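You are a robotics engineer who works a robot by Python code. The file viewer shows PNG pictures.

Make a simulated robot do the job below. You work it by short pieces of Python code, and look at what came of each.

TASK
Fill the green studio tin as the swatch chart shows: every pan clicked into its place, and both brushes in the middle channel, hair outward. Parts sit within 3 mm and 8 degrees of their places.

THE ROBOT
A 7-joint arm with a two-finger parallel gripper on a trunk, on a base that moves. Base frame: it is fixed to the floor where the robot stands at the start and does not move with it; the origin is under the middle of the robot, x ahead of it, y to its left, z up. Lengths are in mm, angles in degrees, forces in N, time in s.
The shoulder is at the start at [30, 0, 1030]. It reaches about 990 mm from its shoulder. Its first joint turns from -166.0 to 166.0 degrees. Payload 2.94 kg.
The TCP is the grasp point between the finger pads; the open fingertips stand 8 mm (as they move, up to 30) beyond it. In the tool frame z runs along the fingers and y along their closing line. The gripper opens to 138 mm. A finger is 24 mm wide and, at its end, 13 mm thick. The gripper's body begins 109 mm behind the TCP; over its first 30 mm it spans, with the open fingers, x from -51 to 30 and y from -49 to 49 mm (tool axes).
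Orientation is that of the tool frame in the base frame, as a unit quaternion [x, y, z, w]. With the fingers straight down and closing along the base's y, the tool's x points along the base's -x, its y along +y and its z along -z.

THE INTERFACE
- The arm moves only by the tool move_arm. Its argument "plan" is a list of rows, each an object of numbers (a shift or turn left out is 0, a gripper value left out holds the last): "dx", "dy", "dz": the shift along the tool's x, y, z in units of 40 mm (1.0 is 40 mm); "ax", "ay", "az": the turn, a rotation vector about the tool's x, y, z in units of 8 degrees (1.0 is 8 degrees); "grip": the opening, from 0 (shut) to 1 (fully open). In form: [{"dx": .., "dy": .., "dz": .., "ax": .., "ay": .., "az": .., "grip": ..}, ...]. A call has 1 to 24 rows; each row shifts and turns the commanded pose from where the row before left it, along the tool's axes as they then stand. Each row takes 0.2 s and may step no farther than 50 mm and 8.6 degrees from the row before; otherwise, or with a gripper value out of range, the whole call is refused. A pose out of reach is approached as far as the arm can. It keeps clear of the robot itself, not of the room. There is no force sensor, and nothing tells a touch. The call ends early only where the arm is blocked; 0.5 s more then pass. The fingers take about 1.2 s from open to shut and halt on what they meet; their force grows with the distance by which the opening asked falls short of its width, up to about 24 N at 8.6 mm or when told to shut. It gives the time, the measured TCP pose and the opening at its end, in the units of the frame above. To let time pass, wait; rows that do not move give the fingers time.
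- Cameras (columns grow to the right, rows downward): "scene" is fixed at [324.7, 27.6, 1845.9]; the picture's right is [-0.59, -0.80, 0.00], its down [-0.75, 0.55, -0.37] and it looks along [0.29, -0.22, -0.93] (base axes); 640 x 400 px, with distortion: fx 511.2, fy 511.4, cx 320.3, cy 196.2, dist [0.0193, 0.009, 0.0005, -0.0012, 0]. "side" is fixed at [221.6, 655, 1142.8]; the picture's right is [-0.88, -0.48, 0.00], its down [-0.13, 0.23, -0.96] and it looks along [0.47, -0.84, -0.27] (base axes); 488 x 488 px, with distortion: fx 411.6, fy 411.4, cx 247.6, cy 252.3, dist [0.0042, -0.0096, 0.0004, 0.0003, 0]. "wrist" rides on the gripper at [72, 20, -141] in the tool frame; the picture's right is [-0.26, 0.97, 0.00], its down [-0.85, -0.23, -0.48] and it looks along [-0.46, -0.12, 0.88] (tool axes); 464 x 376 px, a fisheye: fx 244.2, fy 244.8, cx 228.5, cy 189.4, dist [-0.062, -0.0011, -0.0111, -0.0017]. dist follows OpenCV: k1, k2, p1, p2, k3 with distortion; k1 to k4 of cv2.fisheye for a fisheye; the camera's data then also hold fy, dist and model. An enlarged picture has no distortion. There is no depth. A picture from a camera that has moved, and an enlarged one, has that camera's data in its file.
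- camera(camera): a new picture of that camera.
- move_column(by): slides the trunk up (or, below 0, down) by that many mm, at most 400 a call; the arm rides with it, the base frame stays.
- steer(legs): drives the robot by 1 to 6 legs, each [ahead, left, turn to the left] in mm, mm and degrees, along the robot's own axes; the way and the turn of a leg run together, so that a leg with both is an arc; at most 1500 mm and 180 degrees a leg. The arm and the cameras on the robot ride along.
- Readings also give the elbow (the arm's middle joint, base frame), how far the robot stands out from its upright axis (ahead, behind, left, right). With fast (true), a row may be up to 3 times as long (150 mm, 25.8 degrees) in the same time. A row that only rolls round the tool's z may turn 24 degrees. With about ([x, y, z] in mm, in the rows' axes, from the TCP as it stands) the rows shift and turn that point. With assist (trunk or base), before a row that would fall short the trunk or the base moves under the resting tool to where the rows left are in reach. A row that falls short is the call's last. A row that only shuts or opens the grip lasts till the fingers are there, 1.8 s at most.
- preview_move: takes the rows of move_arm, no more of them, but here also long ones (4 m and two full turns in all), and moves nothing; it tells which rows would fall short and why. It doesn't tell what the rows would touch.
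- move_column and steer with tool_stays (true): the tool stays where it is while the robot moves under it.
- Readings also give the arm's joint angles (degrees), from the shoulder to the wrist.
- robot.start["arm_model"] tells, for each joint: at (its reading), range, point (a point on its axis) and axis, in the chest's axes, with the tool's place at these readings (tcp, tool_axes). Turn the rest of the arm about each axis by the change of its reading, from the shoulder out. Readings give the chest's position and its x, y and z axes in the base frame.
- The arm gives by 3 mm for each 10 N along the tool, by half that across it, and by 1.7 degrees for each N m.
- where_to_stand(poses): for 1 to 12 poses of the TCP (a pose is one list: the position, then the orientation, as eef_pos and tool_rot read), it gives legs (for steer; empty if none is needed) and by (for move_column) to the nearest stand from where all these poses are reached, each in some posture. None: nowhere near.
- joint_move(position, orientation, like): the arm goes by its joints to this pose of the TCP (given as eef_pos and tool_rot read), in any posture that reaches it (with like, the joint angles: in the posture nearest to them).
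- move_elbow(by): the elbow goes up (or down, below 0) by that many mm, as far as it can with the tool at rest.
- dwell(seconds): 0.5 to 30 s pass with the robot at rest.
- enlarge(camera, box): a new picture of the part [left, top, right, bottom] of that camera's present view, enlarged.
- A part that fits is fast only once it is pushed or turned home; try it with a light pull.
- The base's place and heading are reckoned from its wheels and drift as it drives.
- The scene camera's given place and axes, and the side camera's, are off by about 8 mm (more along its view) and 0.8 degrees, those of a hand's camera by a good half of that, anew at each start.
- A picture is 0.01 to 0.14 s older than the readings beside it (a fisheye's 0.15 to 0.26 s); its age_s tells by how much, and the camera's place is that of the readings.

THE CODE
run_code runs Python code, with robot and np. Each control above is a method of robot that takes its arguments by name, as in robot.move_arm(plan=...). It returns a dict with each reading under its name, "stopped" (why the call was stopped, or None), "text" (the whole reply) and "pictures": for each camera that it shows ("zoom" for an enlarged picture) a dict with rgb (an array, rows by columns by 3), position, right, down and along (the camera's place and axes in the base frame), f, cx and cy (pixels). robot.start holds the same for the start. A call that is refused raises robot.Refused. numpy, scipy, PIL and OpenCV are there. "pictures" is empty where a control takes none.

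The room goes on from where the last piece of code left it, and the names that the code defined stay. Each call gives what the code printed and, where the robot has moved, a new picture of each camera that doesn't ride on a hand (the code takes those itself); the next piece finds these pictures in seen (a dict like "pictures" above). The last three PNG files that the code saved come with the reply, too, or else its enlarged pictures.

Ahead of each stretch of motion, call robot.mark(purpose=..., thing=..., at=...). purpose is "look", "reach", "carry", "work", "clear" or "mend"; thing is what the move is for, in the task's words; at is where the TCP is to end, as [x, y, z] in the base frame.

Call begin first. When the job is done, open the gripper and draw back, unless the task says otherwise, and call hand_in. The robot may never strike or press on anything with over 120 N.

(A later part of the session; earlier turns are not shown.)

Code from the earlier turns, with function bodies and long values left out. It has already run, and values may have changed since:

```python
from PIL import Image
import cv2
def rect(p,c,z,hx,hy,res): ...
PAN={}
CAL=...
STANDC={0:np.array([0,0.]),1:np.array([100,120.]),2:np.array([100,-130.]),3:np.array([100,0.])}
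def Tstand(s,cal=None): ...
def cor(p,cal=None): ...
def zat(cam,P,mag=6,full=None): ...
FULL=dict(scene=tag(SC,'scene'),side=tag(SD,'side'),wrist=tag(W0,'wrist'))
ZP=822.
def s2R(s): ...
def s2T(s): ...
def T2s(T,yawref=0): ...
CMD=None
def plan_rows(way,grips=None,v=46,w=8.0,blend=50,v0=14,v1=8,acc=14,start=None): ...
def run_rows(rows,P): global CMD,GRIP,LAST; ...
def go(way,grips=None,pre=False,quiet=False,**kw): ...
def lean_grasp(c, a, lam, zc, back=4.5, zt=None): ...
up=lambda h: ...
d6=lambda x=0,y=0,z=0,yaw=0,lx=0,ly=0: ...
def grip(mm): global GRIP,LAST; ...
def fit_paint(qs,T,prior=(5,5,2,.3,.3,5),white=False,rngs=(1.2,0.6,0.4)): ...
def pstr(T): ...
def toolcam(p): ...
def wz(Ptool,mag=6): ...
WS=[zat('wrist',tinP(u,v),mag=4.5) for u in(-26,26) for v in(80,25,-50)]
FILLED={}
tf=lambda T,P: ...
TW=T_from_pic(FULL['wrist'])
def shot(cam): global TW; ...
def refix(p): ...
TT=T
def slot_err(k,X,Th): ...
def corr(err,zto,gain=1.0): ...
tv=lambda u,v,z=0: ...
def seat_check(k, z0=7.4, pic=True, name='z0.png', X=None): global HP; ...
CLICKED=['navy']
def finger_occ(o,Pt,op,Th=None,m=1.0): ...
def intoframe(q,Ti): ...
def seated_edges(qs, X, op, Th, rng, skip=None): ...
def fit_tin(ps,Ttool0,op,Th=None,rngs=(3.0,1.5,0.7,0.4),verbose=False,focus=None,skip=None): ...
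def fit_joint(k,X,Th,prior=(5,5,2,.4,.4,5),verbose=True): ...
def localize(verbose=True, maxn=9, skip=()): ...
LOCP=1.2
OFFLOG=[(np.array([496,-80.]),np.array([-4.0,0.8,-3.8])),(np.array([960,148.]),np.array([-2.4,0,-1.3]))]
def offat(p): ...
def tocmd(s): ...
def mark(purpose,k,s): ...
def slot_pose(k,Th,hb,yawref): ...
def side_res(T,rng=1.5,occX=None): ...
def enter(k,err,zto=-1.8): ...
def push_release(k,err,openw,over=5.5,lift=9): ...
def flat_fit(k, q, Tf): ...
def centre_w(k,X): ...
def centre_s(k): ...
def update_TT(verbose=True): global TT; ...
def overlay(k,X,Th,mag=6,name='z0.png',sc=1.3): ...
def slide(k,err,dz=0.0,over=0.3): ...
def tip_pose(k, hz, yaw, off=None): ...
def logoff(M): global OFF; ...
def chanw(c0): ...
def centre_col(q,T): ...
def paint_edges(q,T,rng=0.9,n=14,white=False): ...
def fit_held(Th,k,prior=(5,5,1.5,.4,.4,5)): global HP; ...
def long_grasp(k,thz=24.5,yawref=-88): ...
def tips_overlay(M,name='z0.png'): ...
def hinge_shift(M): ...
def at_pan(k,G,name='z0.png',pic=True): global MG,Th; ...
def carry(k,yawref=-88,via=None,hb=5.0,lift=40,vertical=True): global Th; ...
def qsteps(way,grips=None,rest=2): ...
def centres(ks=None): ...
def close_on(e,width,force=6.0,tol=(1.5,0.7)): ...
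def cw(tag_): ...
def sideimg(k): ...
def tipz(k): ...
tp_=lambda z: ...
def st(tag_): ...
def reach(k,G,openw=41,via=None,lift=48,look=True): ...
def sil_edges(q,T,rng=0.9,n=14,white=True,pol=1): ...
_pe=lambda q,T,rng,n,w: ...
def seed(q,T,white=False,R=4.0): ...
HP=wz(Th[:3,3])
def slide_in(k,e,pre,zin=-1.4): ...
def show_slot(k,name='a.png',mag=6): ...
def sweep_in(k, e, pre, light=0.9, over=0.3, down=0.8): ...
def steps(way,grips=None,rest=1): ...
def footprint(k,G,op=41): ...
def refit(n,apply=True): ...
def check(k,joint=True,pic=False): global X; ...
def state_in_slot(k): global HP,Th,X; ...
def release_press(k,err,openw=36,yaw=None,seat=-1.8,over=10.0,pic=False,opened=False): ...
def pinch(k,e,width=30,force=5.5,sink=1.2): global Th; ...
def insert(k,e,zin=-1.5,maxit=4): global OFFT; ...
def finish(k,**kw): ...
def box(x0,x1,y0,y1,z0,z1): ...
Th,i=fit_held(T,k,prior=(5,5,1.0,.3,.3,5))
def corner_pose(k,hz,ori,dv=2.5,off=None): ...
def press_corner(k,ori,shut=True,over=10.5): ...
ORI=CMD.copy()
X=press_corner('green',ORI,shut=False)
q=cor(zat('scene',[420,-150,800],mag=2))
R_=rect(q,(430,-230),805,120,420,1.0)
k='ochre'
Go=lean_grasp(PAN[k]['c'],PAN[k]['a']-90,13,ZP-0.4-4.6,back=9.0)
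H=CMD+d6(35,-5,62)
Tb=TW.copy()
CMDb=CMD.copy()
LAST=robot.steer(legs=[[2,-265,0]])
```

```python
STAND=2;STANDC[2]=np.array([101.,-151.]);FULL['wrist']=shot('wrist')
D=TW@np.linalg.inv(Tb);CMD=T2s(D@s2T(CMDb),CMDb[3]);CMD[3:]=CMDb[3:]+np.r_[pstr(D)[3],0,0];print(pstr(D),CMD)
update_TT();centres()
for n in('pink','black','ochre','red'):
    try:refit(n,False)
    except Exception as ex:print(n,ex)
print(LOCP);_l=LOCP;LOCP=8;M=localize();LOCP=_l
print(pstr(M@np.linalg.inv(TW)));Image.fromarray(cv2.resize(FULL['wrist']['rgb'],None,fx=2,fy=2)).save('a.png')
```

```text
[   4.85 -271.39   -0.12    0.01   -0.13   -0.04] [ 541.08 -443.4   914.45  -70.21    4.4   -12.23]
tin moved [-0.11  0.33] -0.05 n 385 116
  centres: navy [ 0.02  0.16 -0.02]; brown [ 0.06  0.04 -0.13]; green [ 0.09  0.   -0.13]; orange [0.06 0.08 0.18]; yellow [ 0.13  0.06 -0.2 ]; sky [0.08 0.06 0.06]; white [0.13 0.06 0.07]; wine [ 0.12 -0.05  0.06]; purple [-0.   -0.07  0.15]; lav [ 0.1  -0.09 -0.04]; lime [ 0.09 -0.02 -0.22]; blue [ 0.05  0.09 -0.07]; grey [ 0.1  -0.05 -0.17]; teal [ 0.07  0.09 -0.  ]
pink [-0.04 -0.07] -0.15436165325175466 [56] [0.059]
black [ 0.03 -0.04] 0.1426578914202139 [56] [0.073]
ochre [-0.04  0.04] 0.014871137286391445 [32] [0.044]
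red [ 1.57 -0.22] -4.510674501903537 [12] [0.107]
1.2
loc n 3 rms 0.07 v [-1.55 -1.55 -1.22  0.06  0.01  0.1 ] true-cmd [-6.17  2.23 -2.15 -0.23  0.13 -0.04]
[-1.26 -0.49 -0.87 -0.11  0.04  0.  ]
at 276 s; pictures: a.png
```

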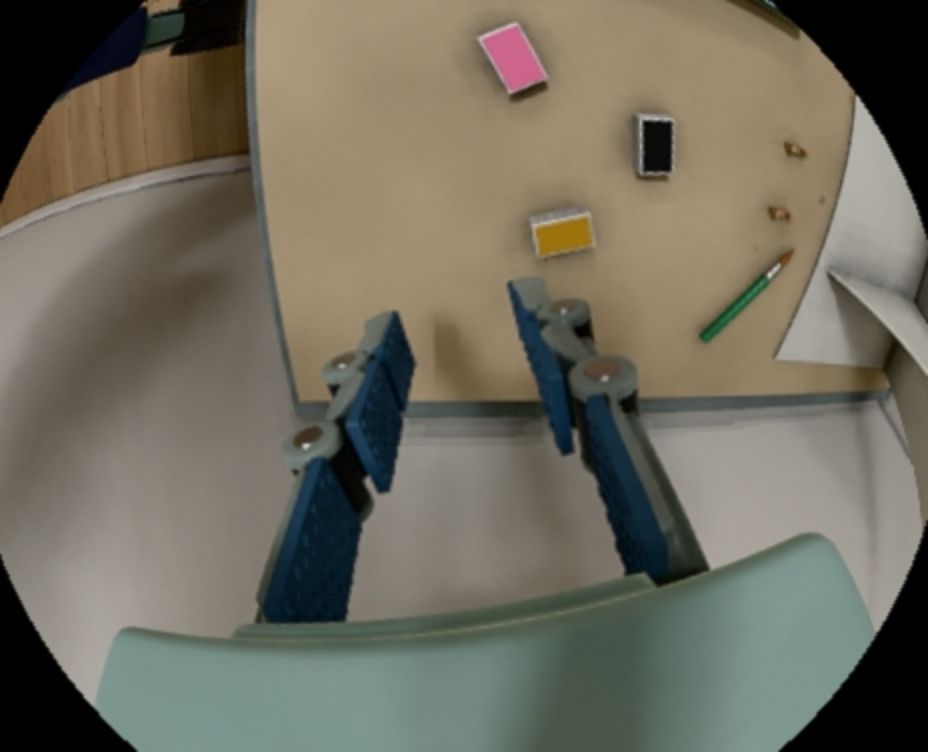

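```python
CAL['stand'][2]=np.array([-1.4,-0.9,-0.1]);OFFLOG[:]=[(np.array([590.,-430]),np.array([-6.1,1.6,-2.6]))];OFFT=np.array([-6.0,1.5,-2.0])
G=Go;Gc=tocmd(G);mark('reach',k,G)
rows,P=plan_rows([Gc+up(34),Gc],blend=28,v0=12,v1=3,acc=9);rows.append(dict(grip=41/138));P=np.vstack([P,P[-1]])
r=run_rows(rows,P);print('t',r['clock'],'q',r['joint angles'],'open',r['opening'])
e=at_pan(k,G);TH0=tf(np.linalg.inv(s2T(G)),[np.r_[PAN[k]['c'],ZP]])[0];print('target in hand',TH0)
```

```text
t 277.3 q [20.9, 39.6, -7.2, 104.2, -9.8, 27.2, 52.7] open 41.2
ochre v [ 0.22 -0.41 -0.7 ] hinge [array([-1.5,  1.5]), array([0., 2.])] size z 26.4 [56] [0.012] | hand err [ 0.59 -2.22  0.09 -0.33  0.06 -0.05] in hand [ 4.39  0.15 25.52]
target in hand [ 2.11  0.   25.95]
at 277 s; pictures: scene, side, z0.png
```

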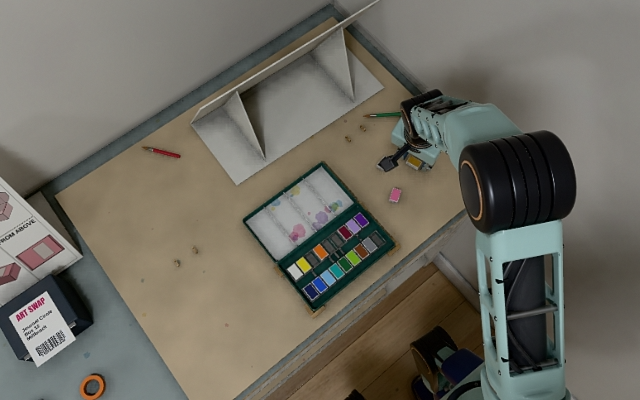

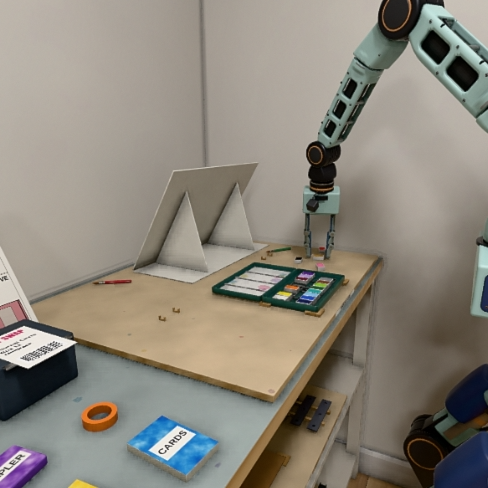

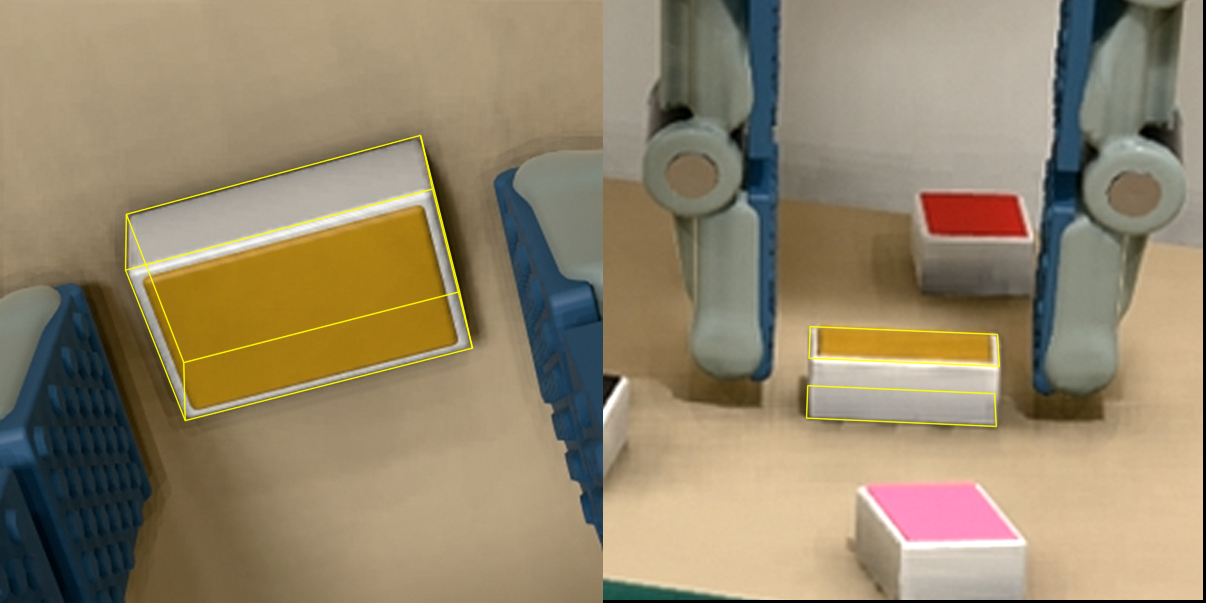

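```python
def hold(k,width=30):
    global Th
    grip(width-5.5);FULL['wrist']=shot('wrist');T=Th.copy();T[1,3]=0.2
    Th,i=fit_held(T,k,prior=(5,5,1.0,.3,.3,5));print('open',LAST['opening'],'held',Th[:3,3],pstr(Th)[3:],i['n'],i['med'])
    if not(width-1.5<LAST['opening']<width+1.5 and i['n'][0]>=48 and i['med'][0]<0.03):
        overlay(None,np.linalg.inv(TT)@MG,Th);raise RuntimeError('doubtful hold')
hold(k);OFFT=np.array([-5.8,0.3,-2.0]);err=carry(k,hb=5.0,vertical=False);overlay(k,X,Th)
```

```text
open 30.1 held [ 4.04  0.25 25.52] [  89.67   -0.03 -166.8 ] [56] [0.007]
t 281.0 q [-25.8, 32.0, -14.8, 117.9, -9.3, 33.8, 109.2] open 30.1
  ochre ERR [-1.41 -0.07  5.51  0.13  0.22  0.03] wrist [-1.52 -0.8   4.47] hand [ 4.47  0.28 24.48] [56] [0.009] tin 264 101 0.05 off [-7.2 -0.4 -2.4]
at 281 s; pictures: scene, side, z0.png
```

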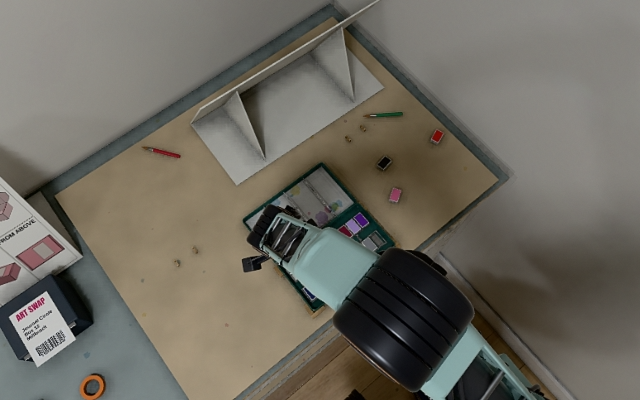

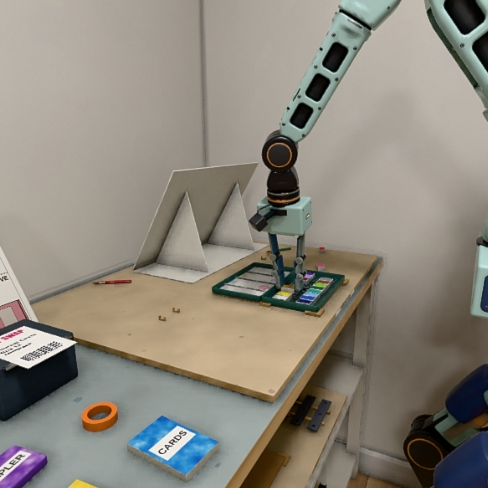

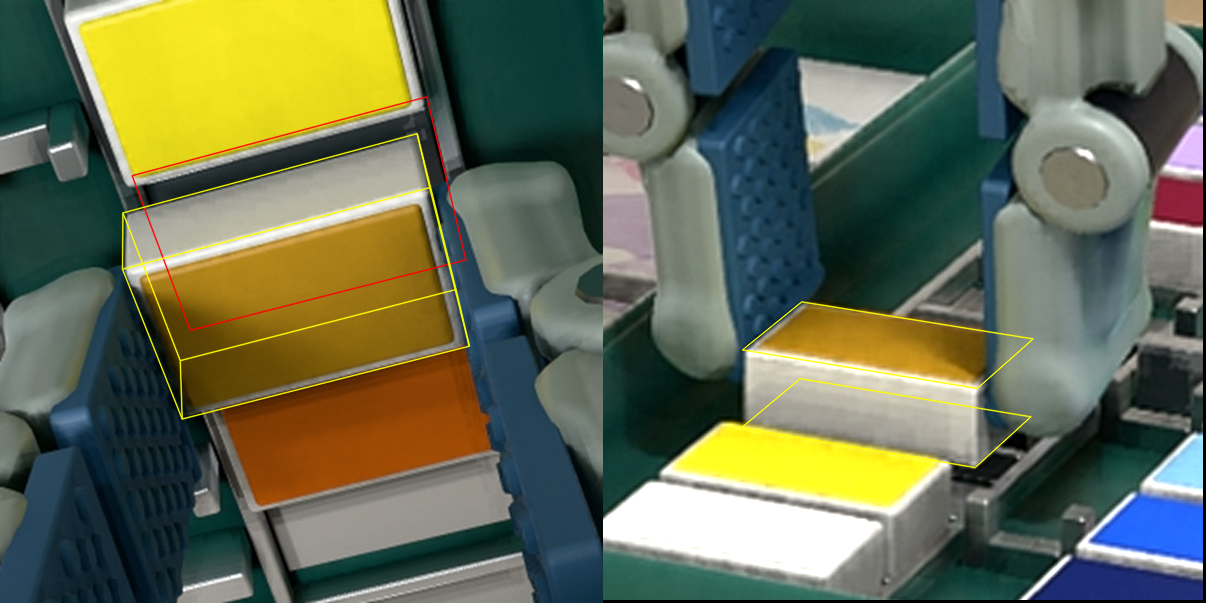

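```python
_fj0=fit_joint if '_fj0' not in globals() else _fj0
MIX=0.4
def fit_joint(k,X,Th,prior=(5,5,2,.4,.4,5),verbose=True):
    T=_fj0(k,X,Th,prior,verbose).copy();T[:3,3]=T[:3,3]*(1-MIX)+Th[:3,3]*MIX;return T
err=check(k);err=insert(k,err,zin=-1.3,maxit=3)
```

```text
ochre ERR [-1.46 -0.36  5.1   0.11  0.14  0.04] wrist [-1.53 -0.82  4.44] hand [ 4.29  0.23 24.94] [55] [0.008] tin 265 101 0.05 off [-7.2 -0.4 -2.4]
  ochre ERR [ 0.73  0.25  1.16 -0.35  0.13 -0.04] wrist [ 0.66 -0.18  0.54] hand [ 4.25  0.23 25.05] [55] [0.007] tin 254 98 0.06 off [-6.2  0.1 -2.7]
  ochre ERR [ 0.56 -0.63 -0.43 -0.31  0.07 -0.02] wrist [ 0.52 -0.98 -0.92] hand [ 4.18  0.2  25.22] [54] [0.009] tin 258 102 0.05 off [-5.9 -0.6 -1.6]
  ochre ERR [ 0.24 -0.97 -1.76 -0.49  0.07 -0.17] wrist [ 0.3  -0.63 -1.27] hand [ 3.76  0.1  26.3 ] [54] [0.009] tin 261 106 0.05 off [-5.6 -0.7 -1.3]
t 284.4 OFFT [-6.27 -0.29 -2.11]
at 284 s; pictures: scene, side, z0.png
```

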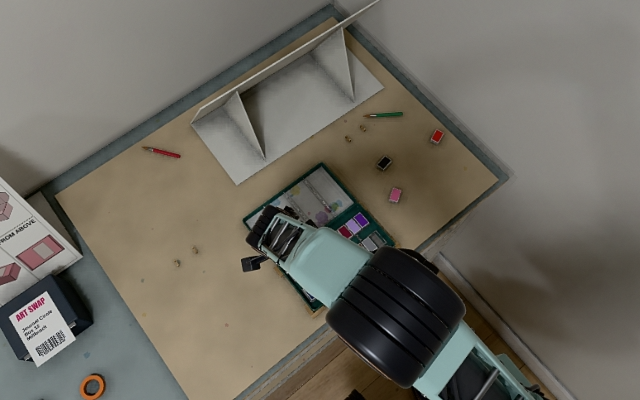

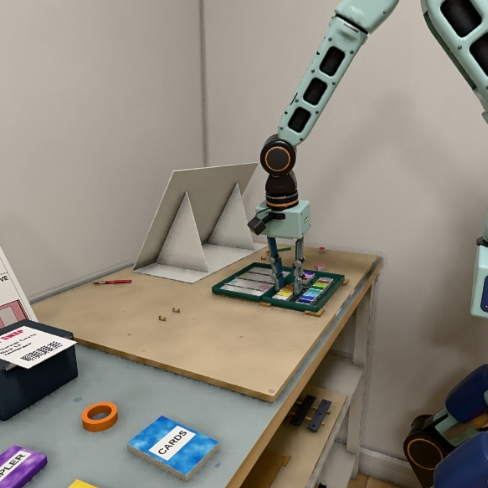

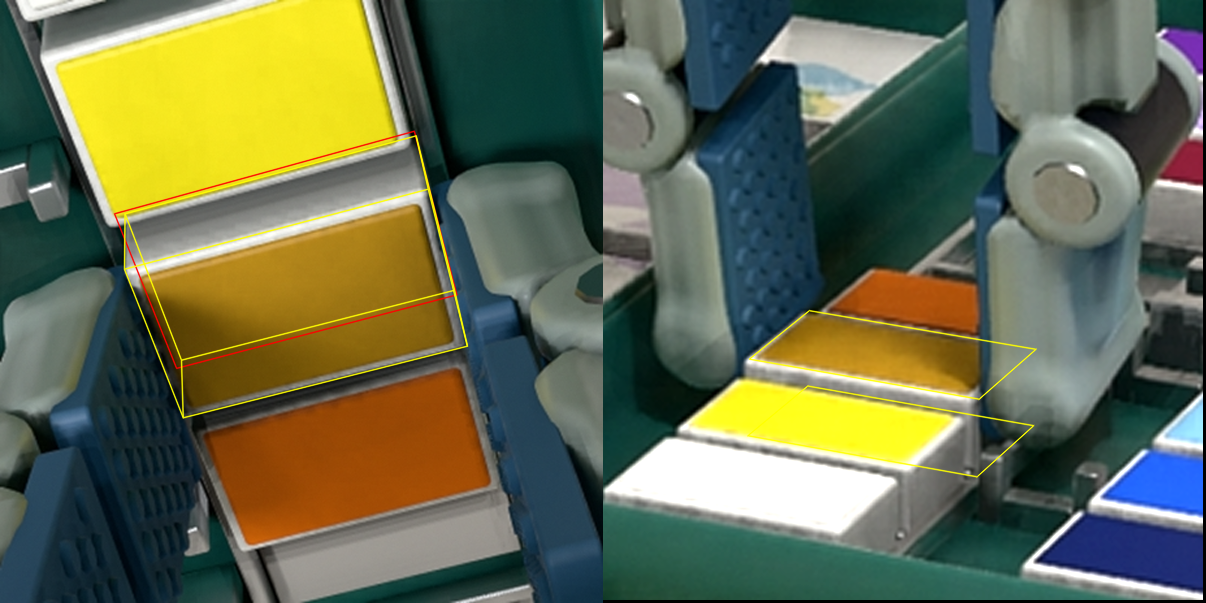

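```python
T=Th.copy();T[:3,3]=[4.27,0.23,25.0];s=slot_err(k,X,T);print(s)
assert np.abs(s[:2]).max()<0.55
grip(36);state_in_slot(k);s=slot_err(k,X,Th)
assert s[2]<-1.9 and np.abs(s[:2]).max()<0.9 and np.abs(s[4:]).max()<2.5
ORI=CMD.copy();X=press_corner(k,ORI)
```

```text
[ 0.38 -0.18 -0.61 -0.49  0.07 -0.17]
ochre free fit [-0.11 -0.51 -3.75 -0.4   0.03  0.26] [56] [0.005] flat (array([-0.  ,  0.03, -0.38]), 56, 0.077) tool [25.87 46.8  33.45] off [-5.82  0.62 -2.96]
pressed ochre corner [ 0.74  3.76 -2.98] give [0.6 1.2 7.5] open 0.0
at 288 s; pictures: scene, side, z0.png, z1.png
```

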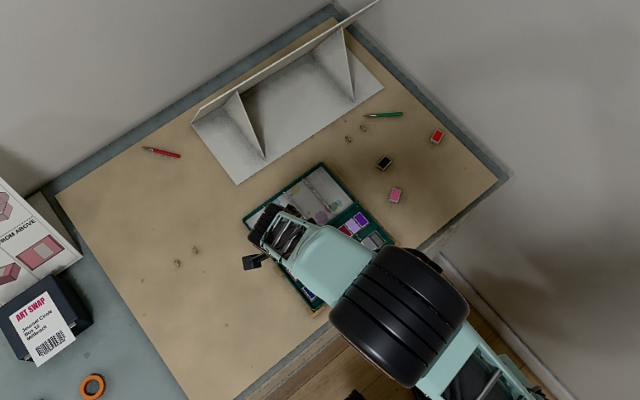

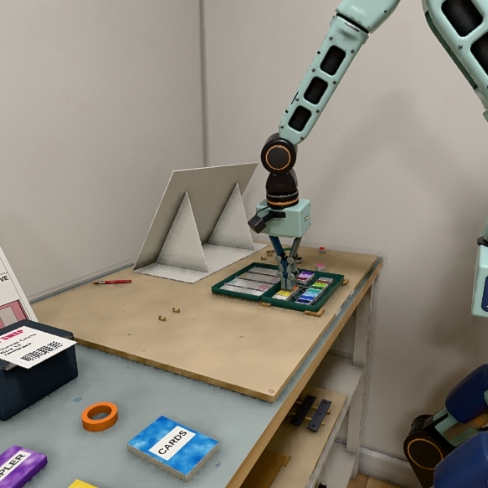

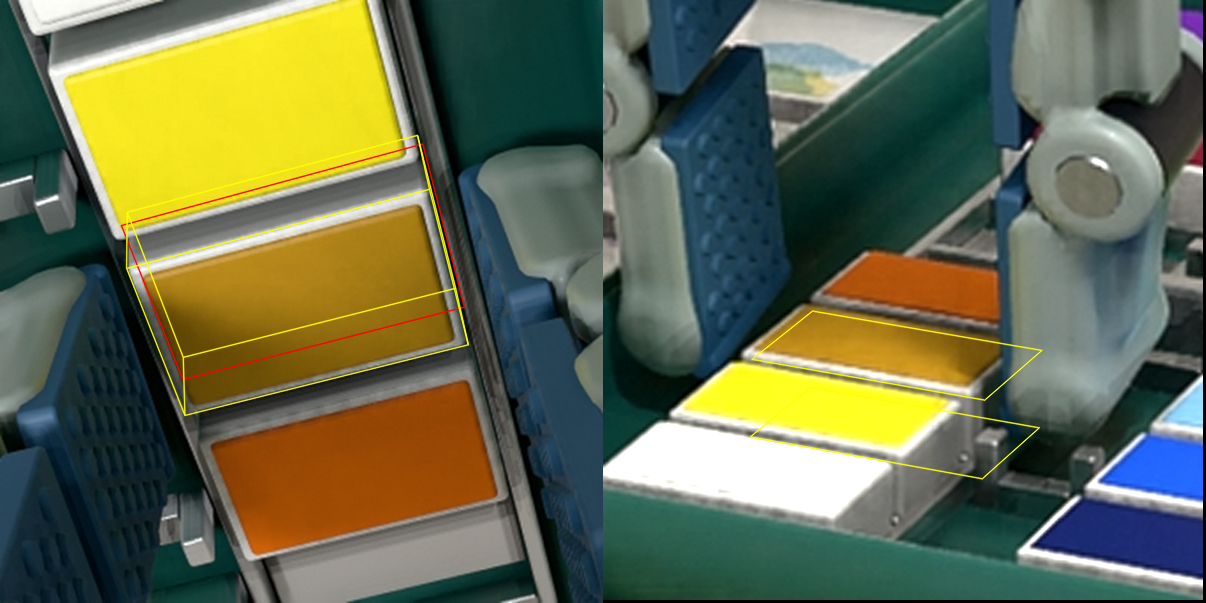

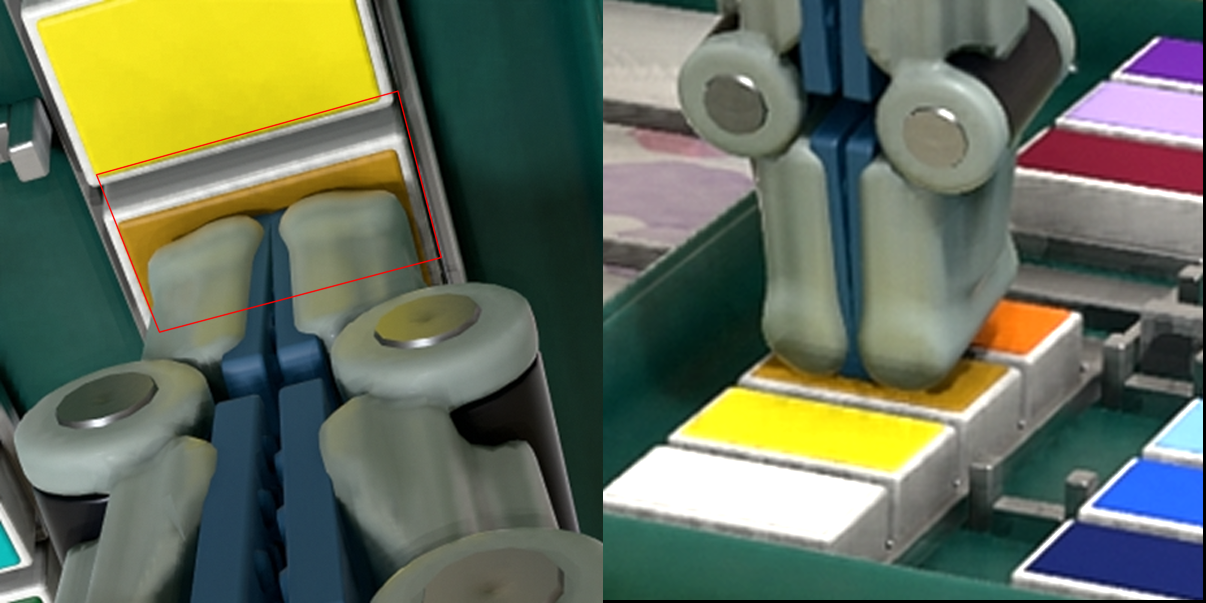

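```python
OFFLOG[:]=[(np.array([590.,-430]),np.array([-5.7,0.0,-3.1]))]
k='pink';G=long_grasp(k,thz=25.5);G[:3]+=s2R(G).apply([1.2,0,0]);print(G);e=reach(k,G)
update_TT();centres()
```

```text
[ 556.17 -348.41  849.16 -147.11    0.      0.  ]
t 291.1 q [9.6, 37.6, -18.7, 109.3, 19.8, 35.9, 106.5] open 40.8
pink v [ 0.57  0.1  -0.03] hinge [] size z 26.2 [56] [0.008] | hand err [ 1.27 -0.06  0.77 -0.21  0.37  0.1 ] in hand [-2.4  -0.59 26.25]
tin moved [ 1.18 -0.  ] -0.07 n 323 84
  centres: navy [ 0.12  0.1  -0.01]; brown [ 0.07 -0.   -0.11]; green [ 0.07  0.09 -0.2 ]; orange [ 0.16 -0.02 -0.12]; yellow [ 0.16  0.05 -0.24]; sky [0.1  0.05 0.06]; white [0.11 0.04 0.19]; wine [0.07 0.03 0.04]; purple [ 0.03 -0.07  0.15]; lav [ 0.13 -0.08 -0.1 ]; lime [ 0.12 -0.   -0.23]; blue [ 0.1   0.08 -0.06]; grey [ 0.12 -0.03 -0.13]; teal [ 0.1   0.08 -0.02]; ochre [ 0.12  0.01 -0.37]
at 291 s; pictures: scene, side, z0.png
```

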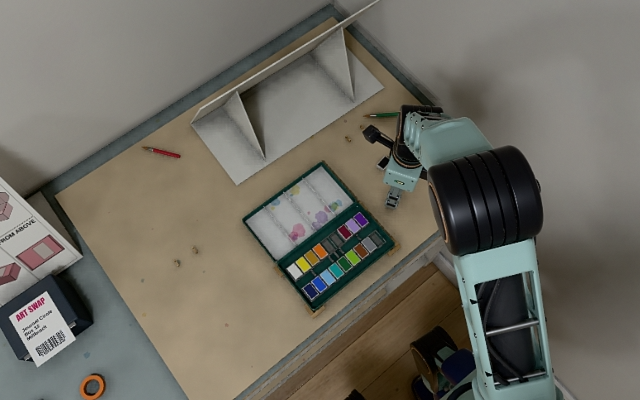

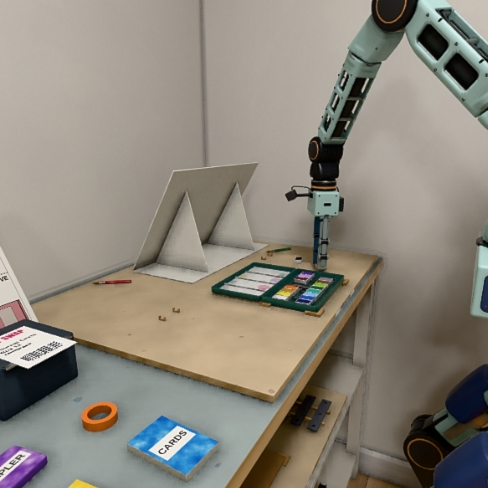

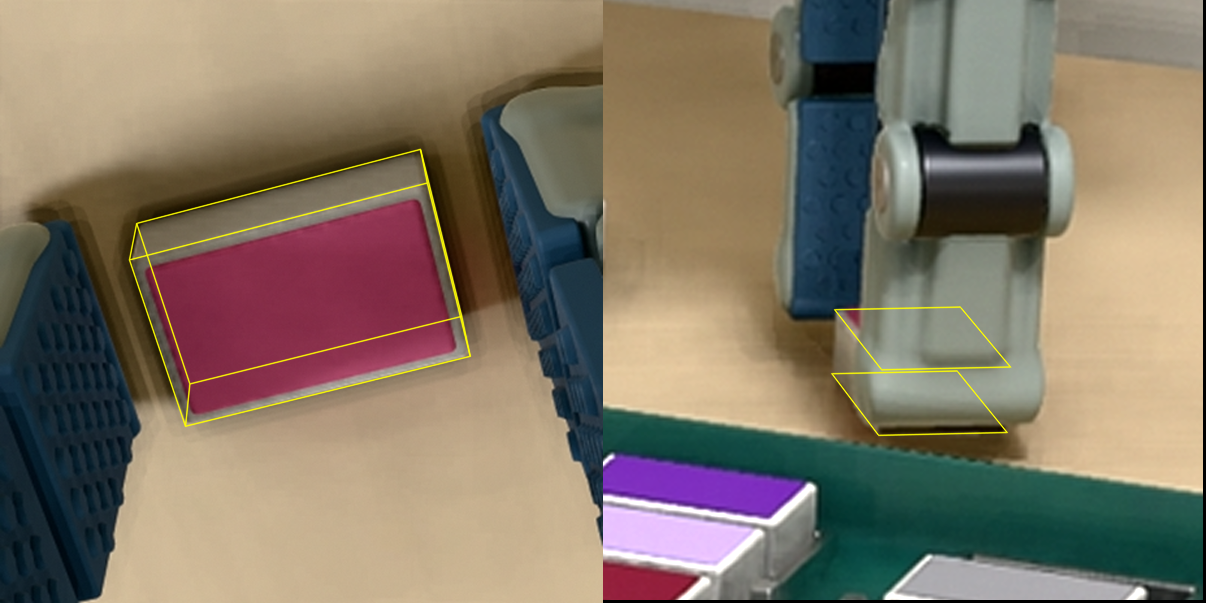

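```python
Th[2,3]-=0.6;hold(k);OFFT=np.array([-5.9,0.0,-2.1]);MIX=0.25;err=carry(k,hb=4.5);overlay(k,X,Th)
```

```text
open 29.7 held [-2.35  1.11 24.85] [ 90.29  -0.08 179.58] [42] [0.019]
Traceback (most recent call last):
  File "code150", line 1, in <module>
    Th[2,3]-=0.6;hold(k);OFFT=np.array([-5.9,0.0,-2.1]);MIX=0.25;err=carry(k,hb=4.5);overlay(k,X,Th)
                 ~~~~^^^
  File "code146", line 6, in hold
    overlay(None,np.linalg.inv(TT)@MG,Th);raise RuntimeError('doubtful hold')
                                          ^^^^^^^^^^^^^^^^^^^^^^^^^^^^^^^^^^^
RuntimeError: doubtful hold
at 292 s; pictures: scene, side, z0.png
```

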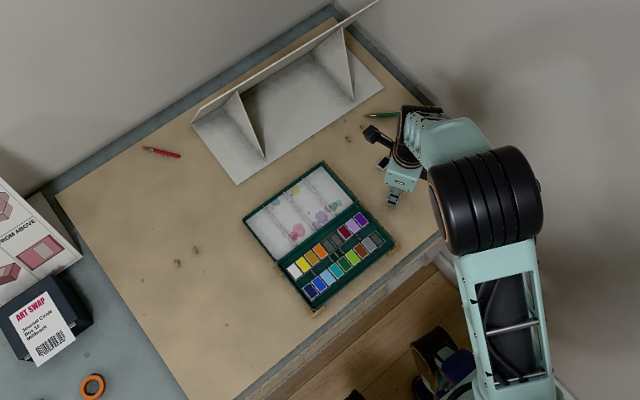

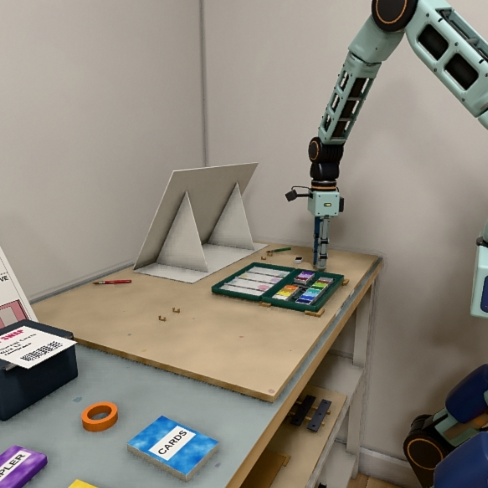

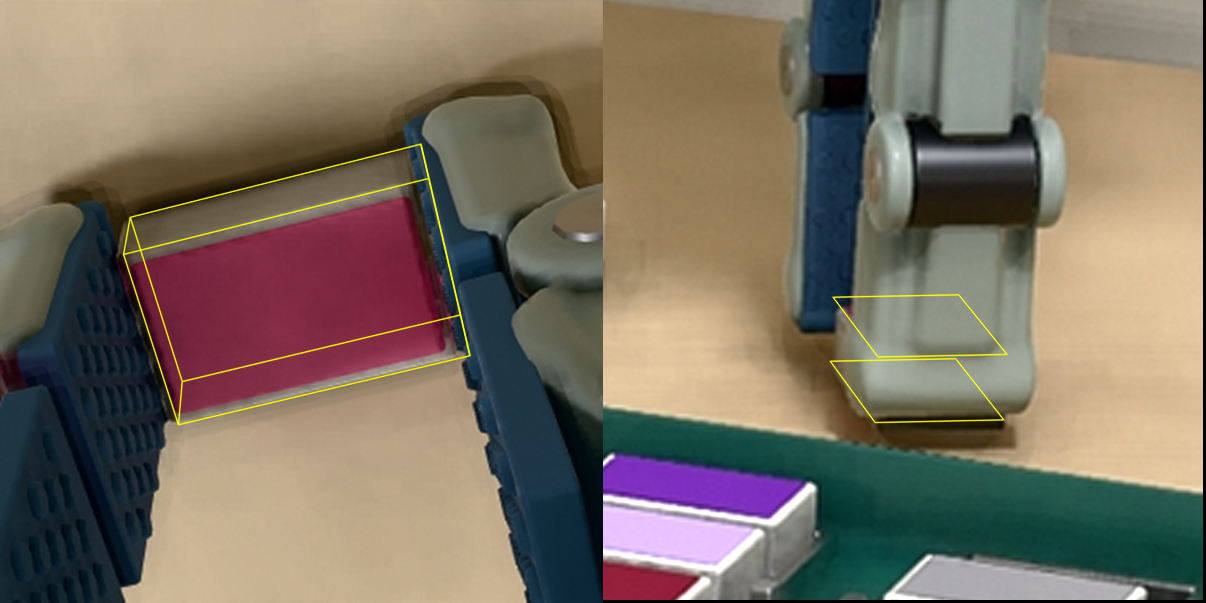

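```python
HELD=True
def fit_held(Th,k,prior=(5,5,1.5,.4,.4,5)):
    global HP
    HP=wz(Th[:3,3]);q=toolcam(HP);T,sz=seed(q,Th,k=='white')
    if abs(LAST['opening']-30)<1.2:T[1,3]=0.2
    T,i=fit_paint([q],T,prior=prior,rngs=(.5,.4,.35),white=(k=='white'));i['sz']=sz
    return T,i
T=Th.copy();T[1,3]=0.2;Th,i=fit_held(T,k,prior=(5,5,1,.2,.2,5));print(Th[:3,3],pstr(Th)[3:],i['n'],i['med'])
assert i['n'][0]>=48 and i['med'][0]<0.03
OFFT=np.array([-5.9,0.0,-2.1]);MIX=0.25;err=carry(k,hb=4.5);overlay(k,X,Th)
```

```text
[-2.03  0.34 24.12] [ 90.18  -0.04 179.91] [44] [0.029]
Traceback (most recent call last):
  File "code151", line 9, in <module>
    assert i['n'][0]>=48 and i['med'][0]<0.03
           ^^^^^^^^^^^^^^^^^^^^^^^^^^^^^^^^^^
AssertionError
at 292 s; pictures: 2456_zoom.png
```

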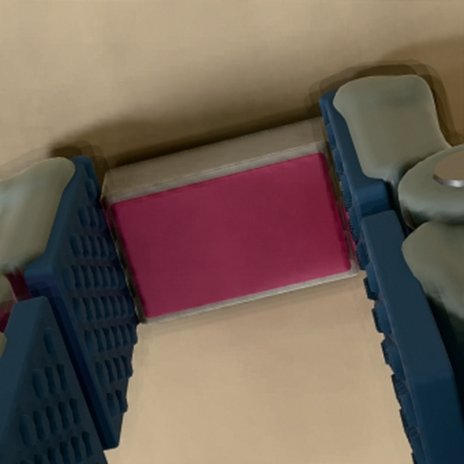

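```python
o=toolcam(HP)['position'];dd=Th[:3,3]-o;Th[:3,3]=o+dd*(24.7-o[2])/dd[2];Th[1,3]=0.2
OFFT=np.array([-5.9,0.0,-2.1]);MIX=0.25;err=carry(k,hb=5.2);overlay(k,X,Th)
```

```text
t 295.3 q [0.0, 30.2, -4.7, 118.6, 5.1, 31.3, 79.8] open 29.7
  pink ERR [ 0.65  5.61  6.98 -0.5  -0.32 -0.6 ] wrist [0.54 5.03 5.66] hand [-1.64  0.32 23.19] [49] [0.01] tin 249 62 0.08 off [-5.7  5.2 -1.8]
at 295 s; pictures: scene, side, z0.png
```

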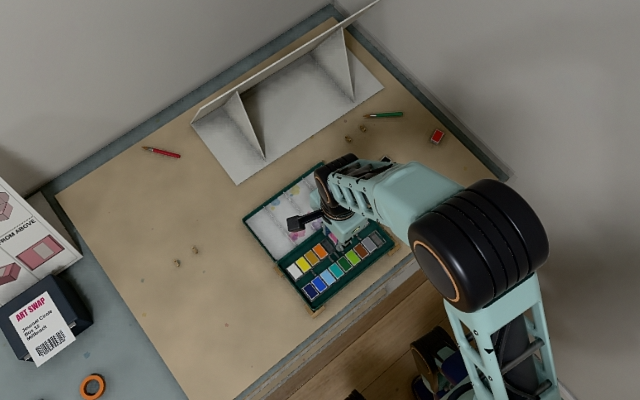

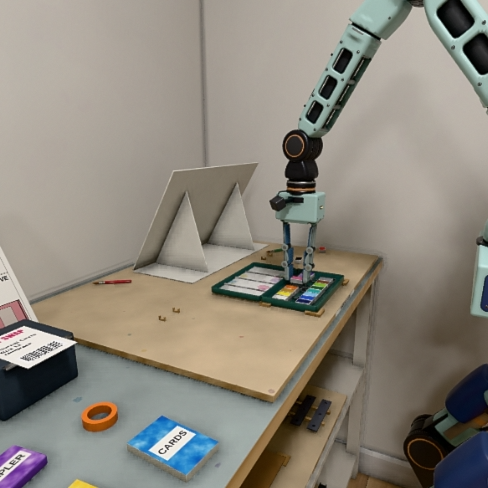

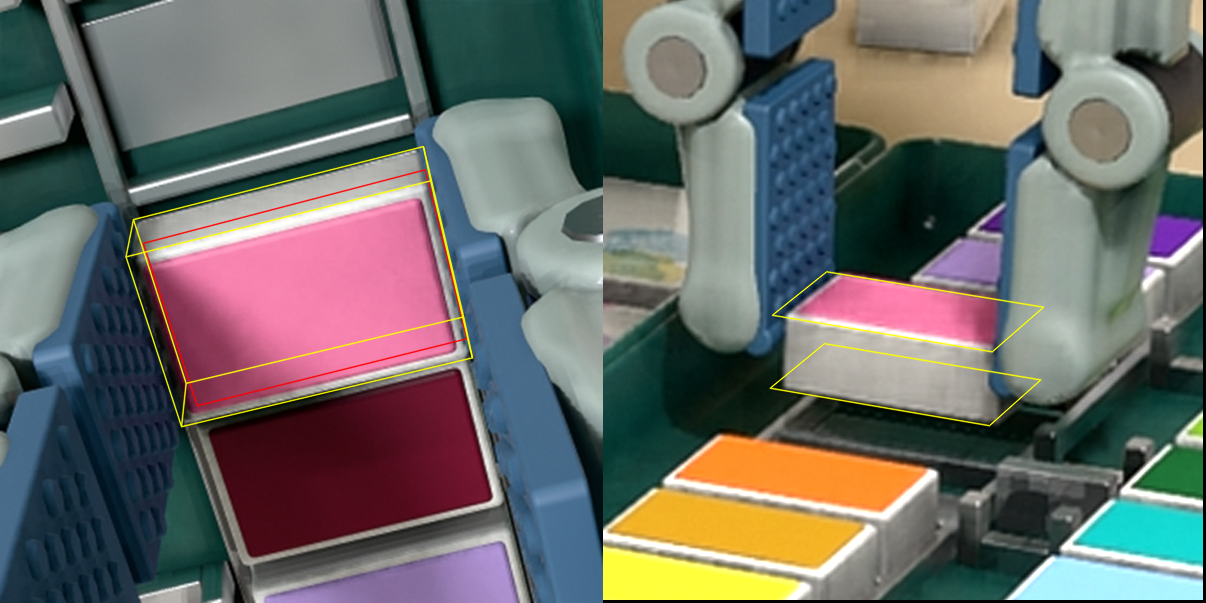

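```python
g=Tstand(STAND)@TW;print('guess-cmd',T2s(g,CMD[3])-CMD)
for dv in(-4,-2,-1,0,1):
    g2=g.copy();g2[1,3]+=dv
    X2,inf=fit_tin(WS,g2,LAST['opening'],Th,rngs=(1.5,0.7,0.4));print(dv,(T2s(TT@X2,CMD[3])-CMD)[:4],inf['n'],inf['nv'],round(inf['med'],3),centre_w('wine',X2),centre_w('orange',X2))
print(CLICKED,list(FILLED))
```

```text
guess-cmd [-5.6   3.5  -0.98 -0.34  0.19  0.47]
-4 [-5.56  0.74 -1.93 -0.54] 370 152 0.074 (array([0.02, 0.02, 0.11]), 56, 0.04) (array([ 0.14,  0.03, -0.09]), 56, 0.035)
-2 [-5.56  0.74 -1.93 -0.54] 370 152 0.074 (array([0.02, 0.02, 0.11]), 56, 0.04) (array([ 0.13,  0.03, -0.09]), 56, 0.034)
-1 [-5.56  0.74 -1.93 -0.54] 370 152 0.075 (array([0.02, 0.02, 0.11]), 56, 0.04) (array([ 0.14,  0.03, -0.08]), 56, 0.037)
0 [-5.69  5.17 -1.84 -0.47] 247 62 0.077 (array([ 0.09, -0.07,  0.72]), 39, 0.032) (array([0.16, 0.15, 0.18]), 36, 0.042)
1 [-5.69  5.17 -1.83 -0.47] 249 62 0.078 (array([ 0.09, -0.07,  0.72]), 39, 0.033) (array([0.16, 0.16, 0.19]), 36, 0.042)
['navy', 'brown', 'orange', 'yellow', 'sky', 'white', 'wine', 'purple', 'lav', 'lime', 'blue', 'grey', 'green', 'teal', 'ochre'] ['navy', 'brown', 'green', 'orange', 'yellow', 'sky', 'white', 'wine', 'purple', 'lav', 'lime', 'blue', 'grey', 'teal', 'ochre']
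at 295 s; pictures: 2479_zoom.png, 2480_zoom.png, 2481_zoom.png
```

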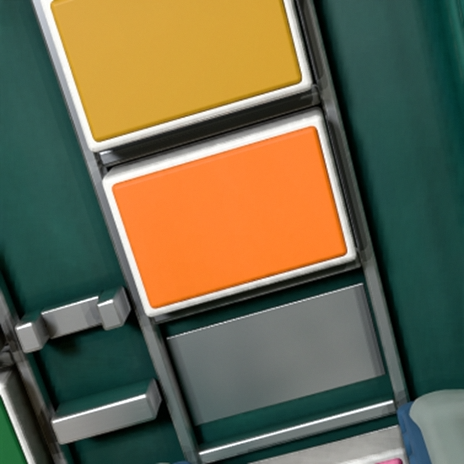

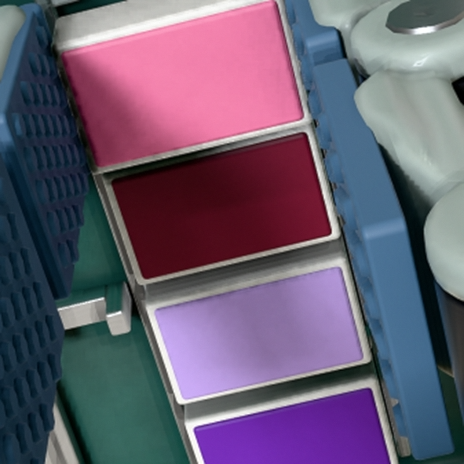

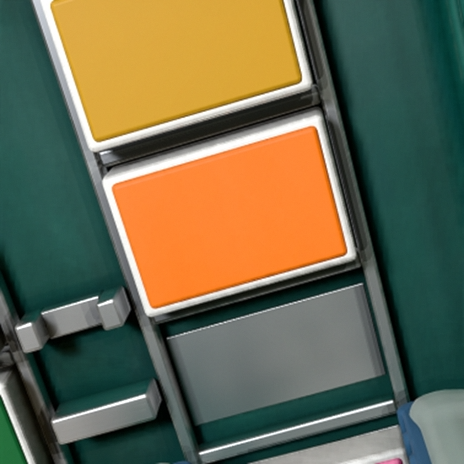

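```python
CAL['stand'][2]=np.array([-1.4,-3.0,-0.1])
_ft0=fit_tin if '_ft0' not in globals() else _ft0
def fit_tin(ps,g,op,Th=None,**kw):
    best=None
    for d in([0,0],[0,-2],[0,2]):
        g2=g.copy();g2[:2,3]+=d;r=_ft0(ps,g2,op,Th,rngs=(2.0,1.2,0.7,0.4))
        if best is None or r[1]['n']>best[1]['n']+8:best=r
    return best
Th[:3,3]=[-2.2,0.2,24.5];err=check(k);overlay(k,X,Th)
```

```text
pink ERR [ 0.48  0.79  5.52 -0.59 -0.24 -0.33] wrist [0.5  0.78 5.49] hand [-2.2   0.21 24.49] [49] [0.008] tin 377 155 0.07 off [-5.6  0.7 -2. ]
at 295 s; pictures: z0.png
```

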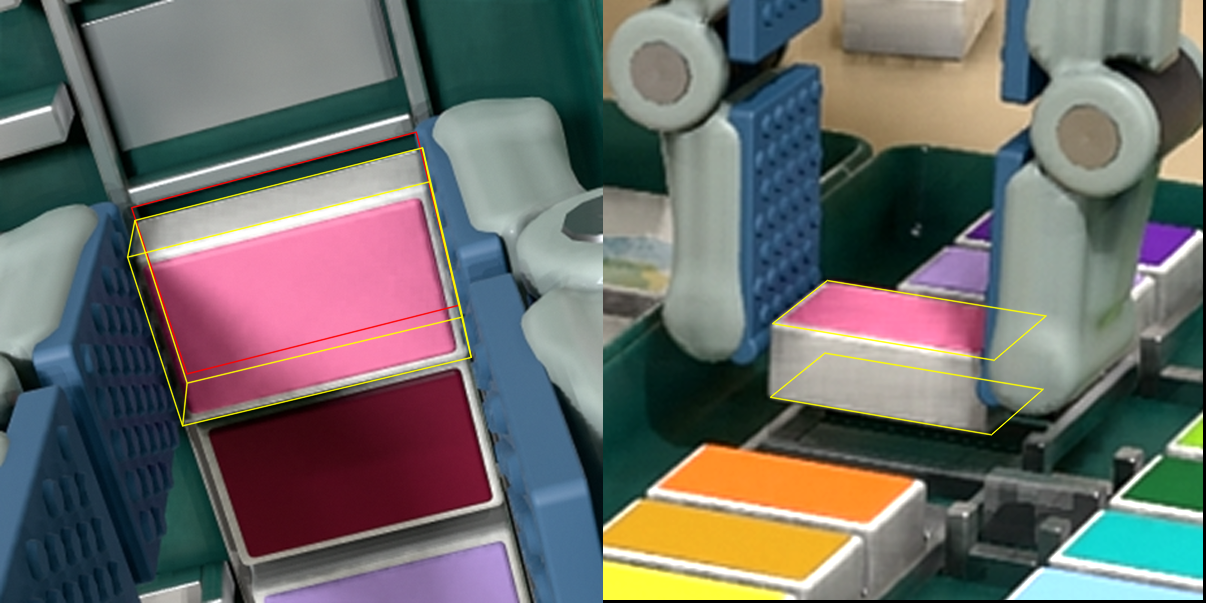

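```python
err=insert(k,err,zin=-1.1,maxit=3)
```

```text
pink ERR [ 0.78  0.42  0.55  0.2  -0.06 -0.64] wrist [0.77 0.31 0.27] hand [-2.13  0.23 24.32] [49] [0.009] tin 377 158 0.07 off [-4.8  1.1 -3.1]
  pink ERR [ 0.45  0.5  -0.03  0.21  0.12 -0.8 ] wrist [ 0.45  0.37 -0.34] hand [-2.13  0.23 24.32] [49] [0.01] tin 373 157 0.07 off [-4.8  1.4 -2. ]
t 297.3 OFFT [-5.64  0.53 -2.01]
at 297 s; pictures: scene, side, z0.png
```

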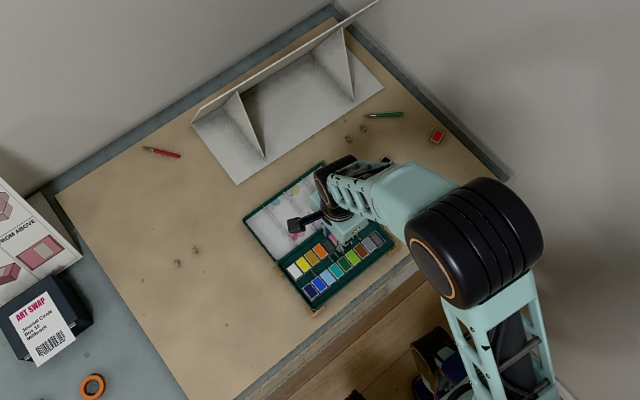

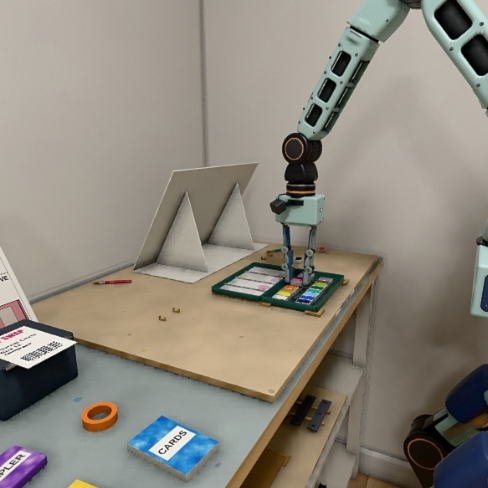

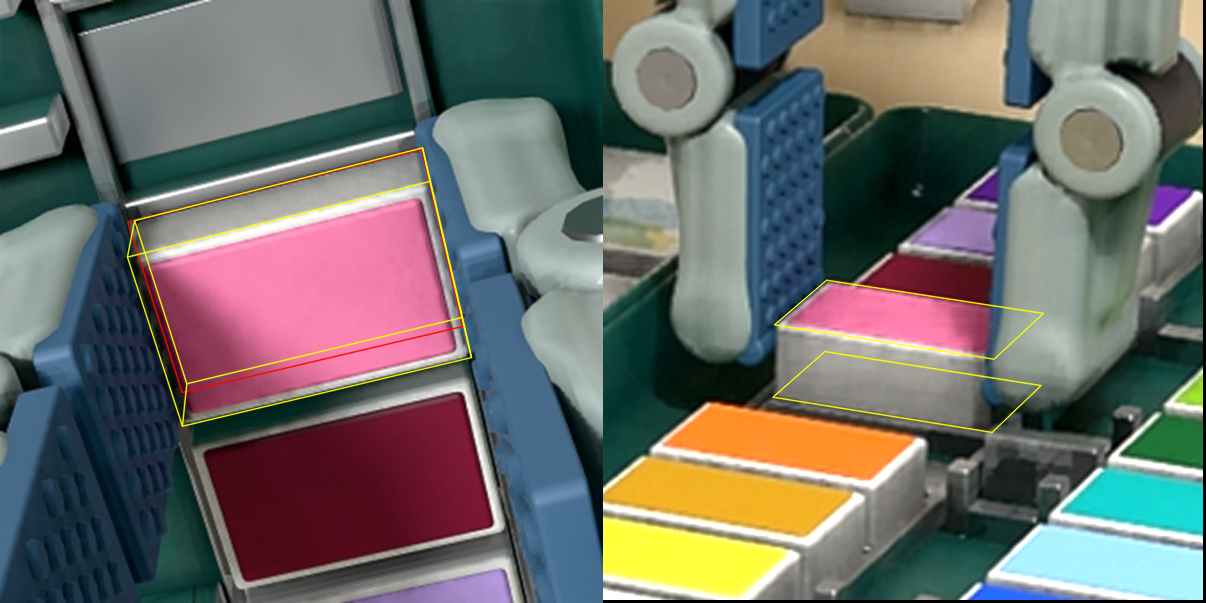

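```python
b=CMD.copy();qsteps([b+tv(-.25,-.3,0.2),b+tv(-.35,-.45,-0.5)]);err=check(k)
if np.abs(err[:2]).max()<0.5 and err[2]<0.7:
    OFFT=np.array([-5.0,1.2,-2.3])-TT[:3,:3]@[0,1.5,0]   # press 1.5 mm toward the empty slot
    finish(k)
else:overlay(k,X,Th)
```

```text
pink ERR [ 0.39 -0.3  -0.41  0.21  0.02 -0.75] wrist [ 0.37 -0.39 -0.65] hand [-2.17  0.23 24.41] [49] [0.01] tin 375 152 0.07 off [-4.5  1.  -1.8]
pink free fit [ 0.36 -0.37 -3.23  0.1  -0.05 -0.16] [56] [0.007] flat (array([ 0.41, -0.26,  0.1 ]), 56, 0.009) tool [ 26.39 -20.19  34.38] off [-4.16  0.84 -1.84]
pressed pink tip [ 0.06  0.57 -3.48] give [-0.   0.7  6.5] open 0.1
at 301 s; pictures: scene, side, z0.png
```

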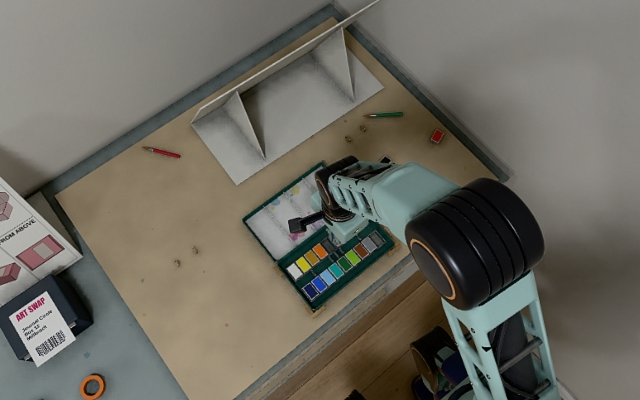

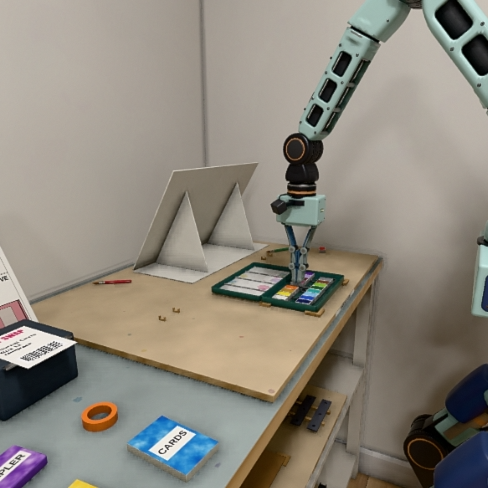

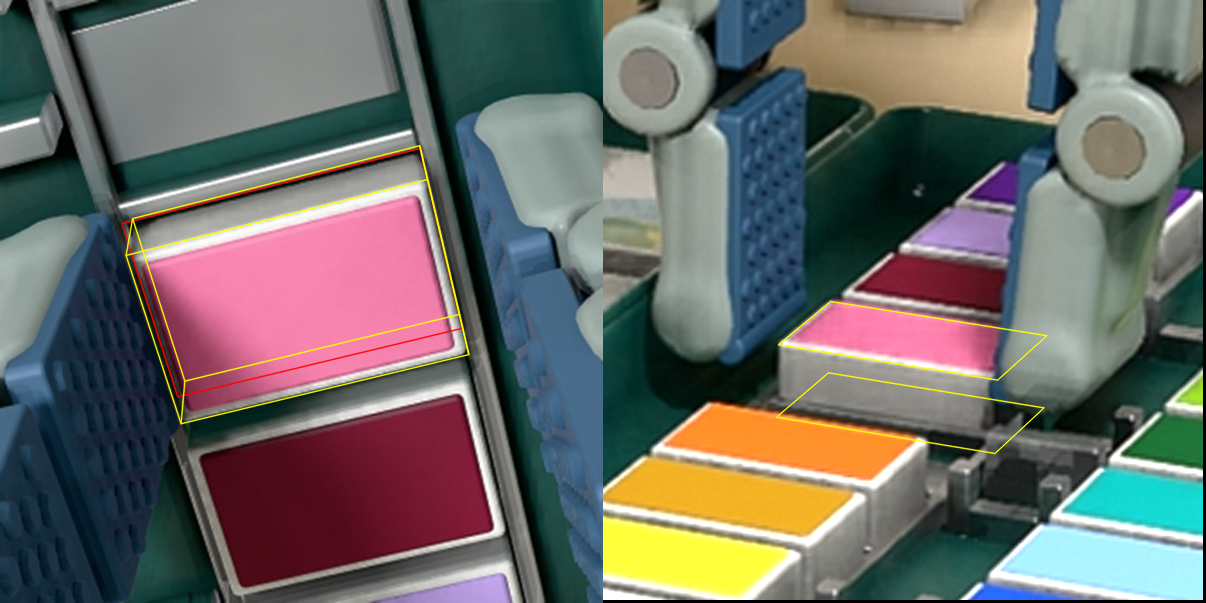

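```python
OFFT=np.array([-5.2,0.8,-2.2]);OFFLOG[:]=[(np.array([590.,-430]),np.array([-5.0,0.0,-3.1]))]
CAL['stand'][2]=np.array([-1.2,-2.0,-0.1])
k='black';G=long_grasp(k,thz=25.0);G[:3]+=s2R(G).apply([-1.2,0,0]);print(G);e=reach(k,G)
update_TT();centres()
```

```text
[ 627.99 -379.17  848.66 -167.52    0.      0.  ]
t 305.0 q [8.1, 47.0, -22.8, 91.8, 23.4, 45.7, 126.9] open 40.6
black v [0.2  0.13 0.09] hinge [] size z 26.2 [56] [0.005] | hand err [ 0.01  1.06  1.12 -0.45  0.21 -0.11] in hand [ 0.89  1.16 26.13]
tin moved [0.04 0.01] -0.01 n 287 63
  centres: navy [ 0.09  0.06 -0.02]; brown [ 0.07 -0.04 -0.13]; green [ 0.04  0.06 -0.23]; orange [ 0.14 -0.04 -0.12]; yellow [ 0.12  0.03 -0.22]; sky [0.07 0.02 0.03]; white [0.07 0.   0.08]; wine [ 0.06 -0.    0.05]; purple [ 0.03 -0.09  0.16]; lav [ 0.13 -0.11 -0.1 ]; lime [ 0.11 -0.04 -0.24]; blue [ 0.04  0.01 -0.05]; grey [ 0.11 -0.07 -0.16]; teal [0.08 0.05 0.01]; ochre [ 0.09 -0.01 -0.33]; pink [ 0.08 -0.03  0.11]
at 305 s; pictures: scene, side, z0.png
```

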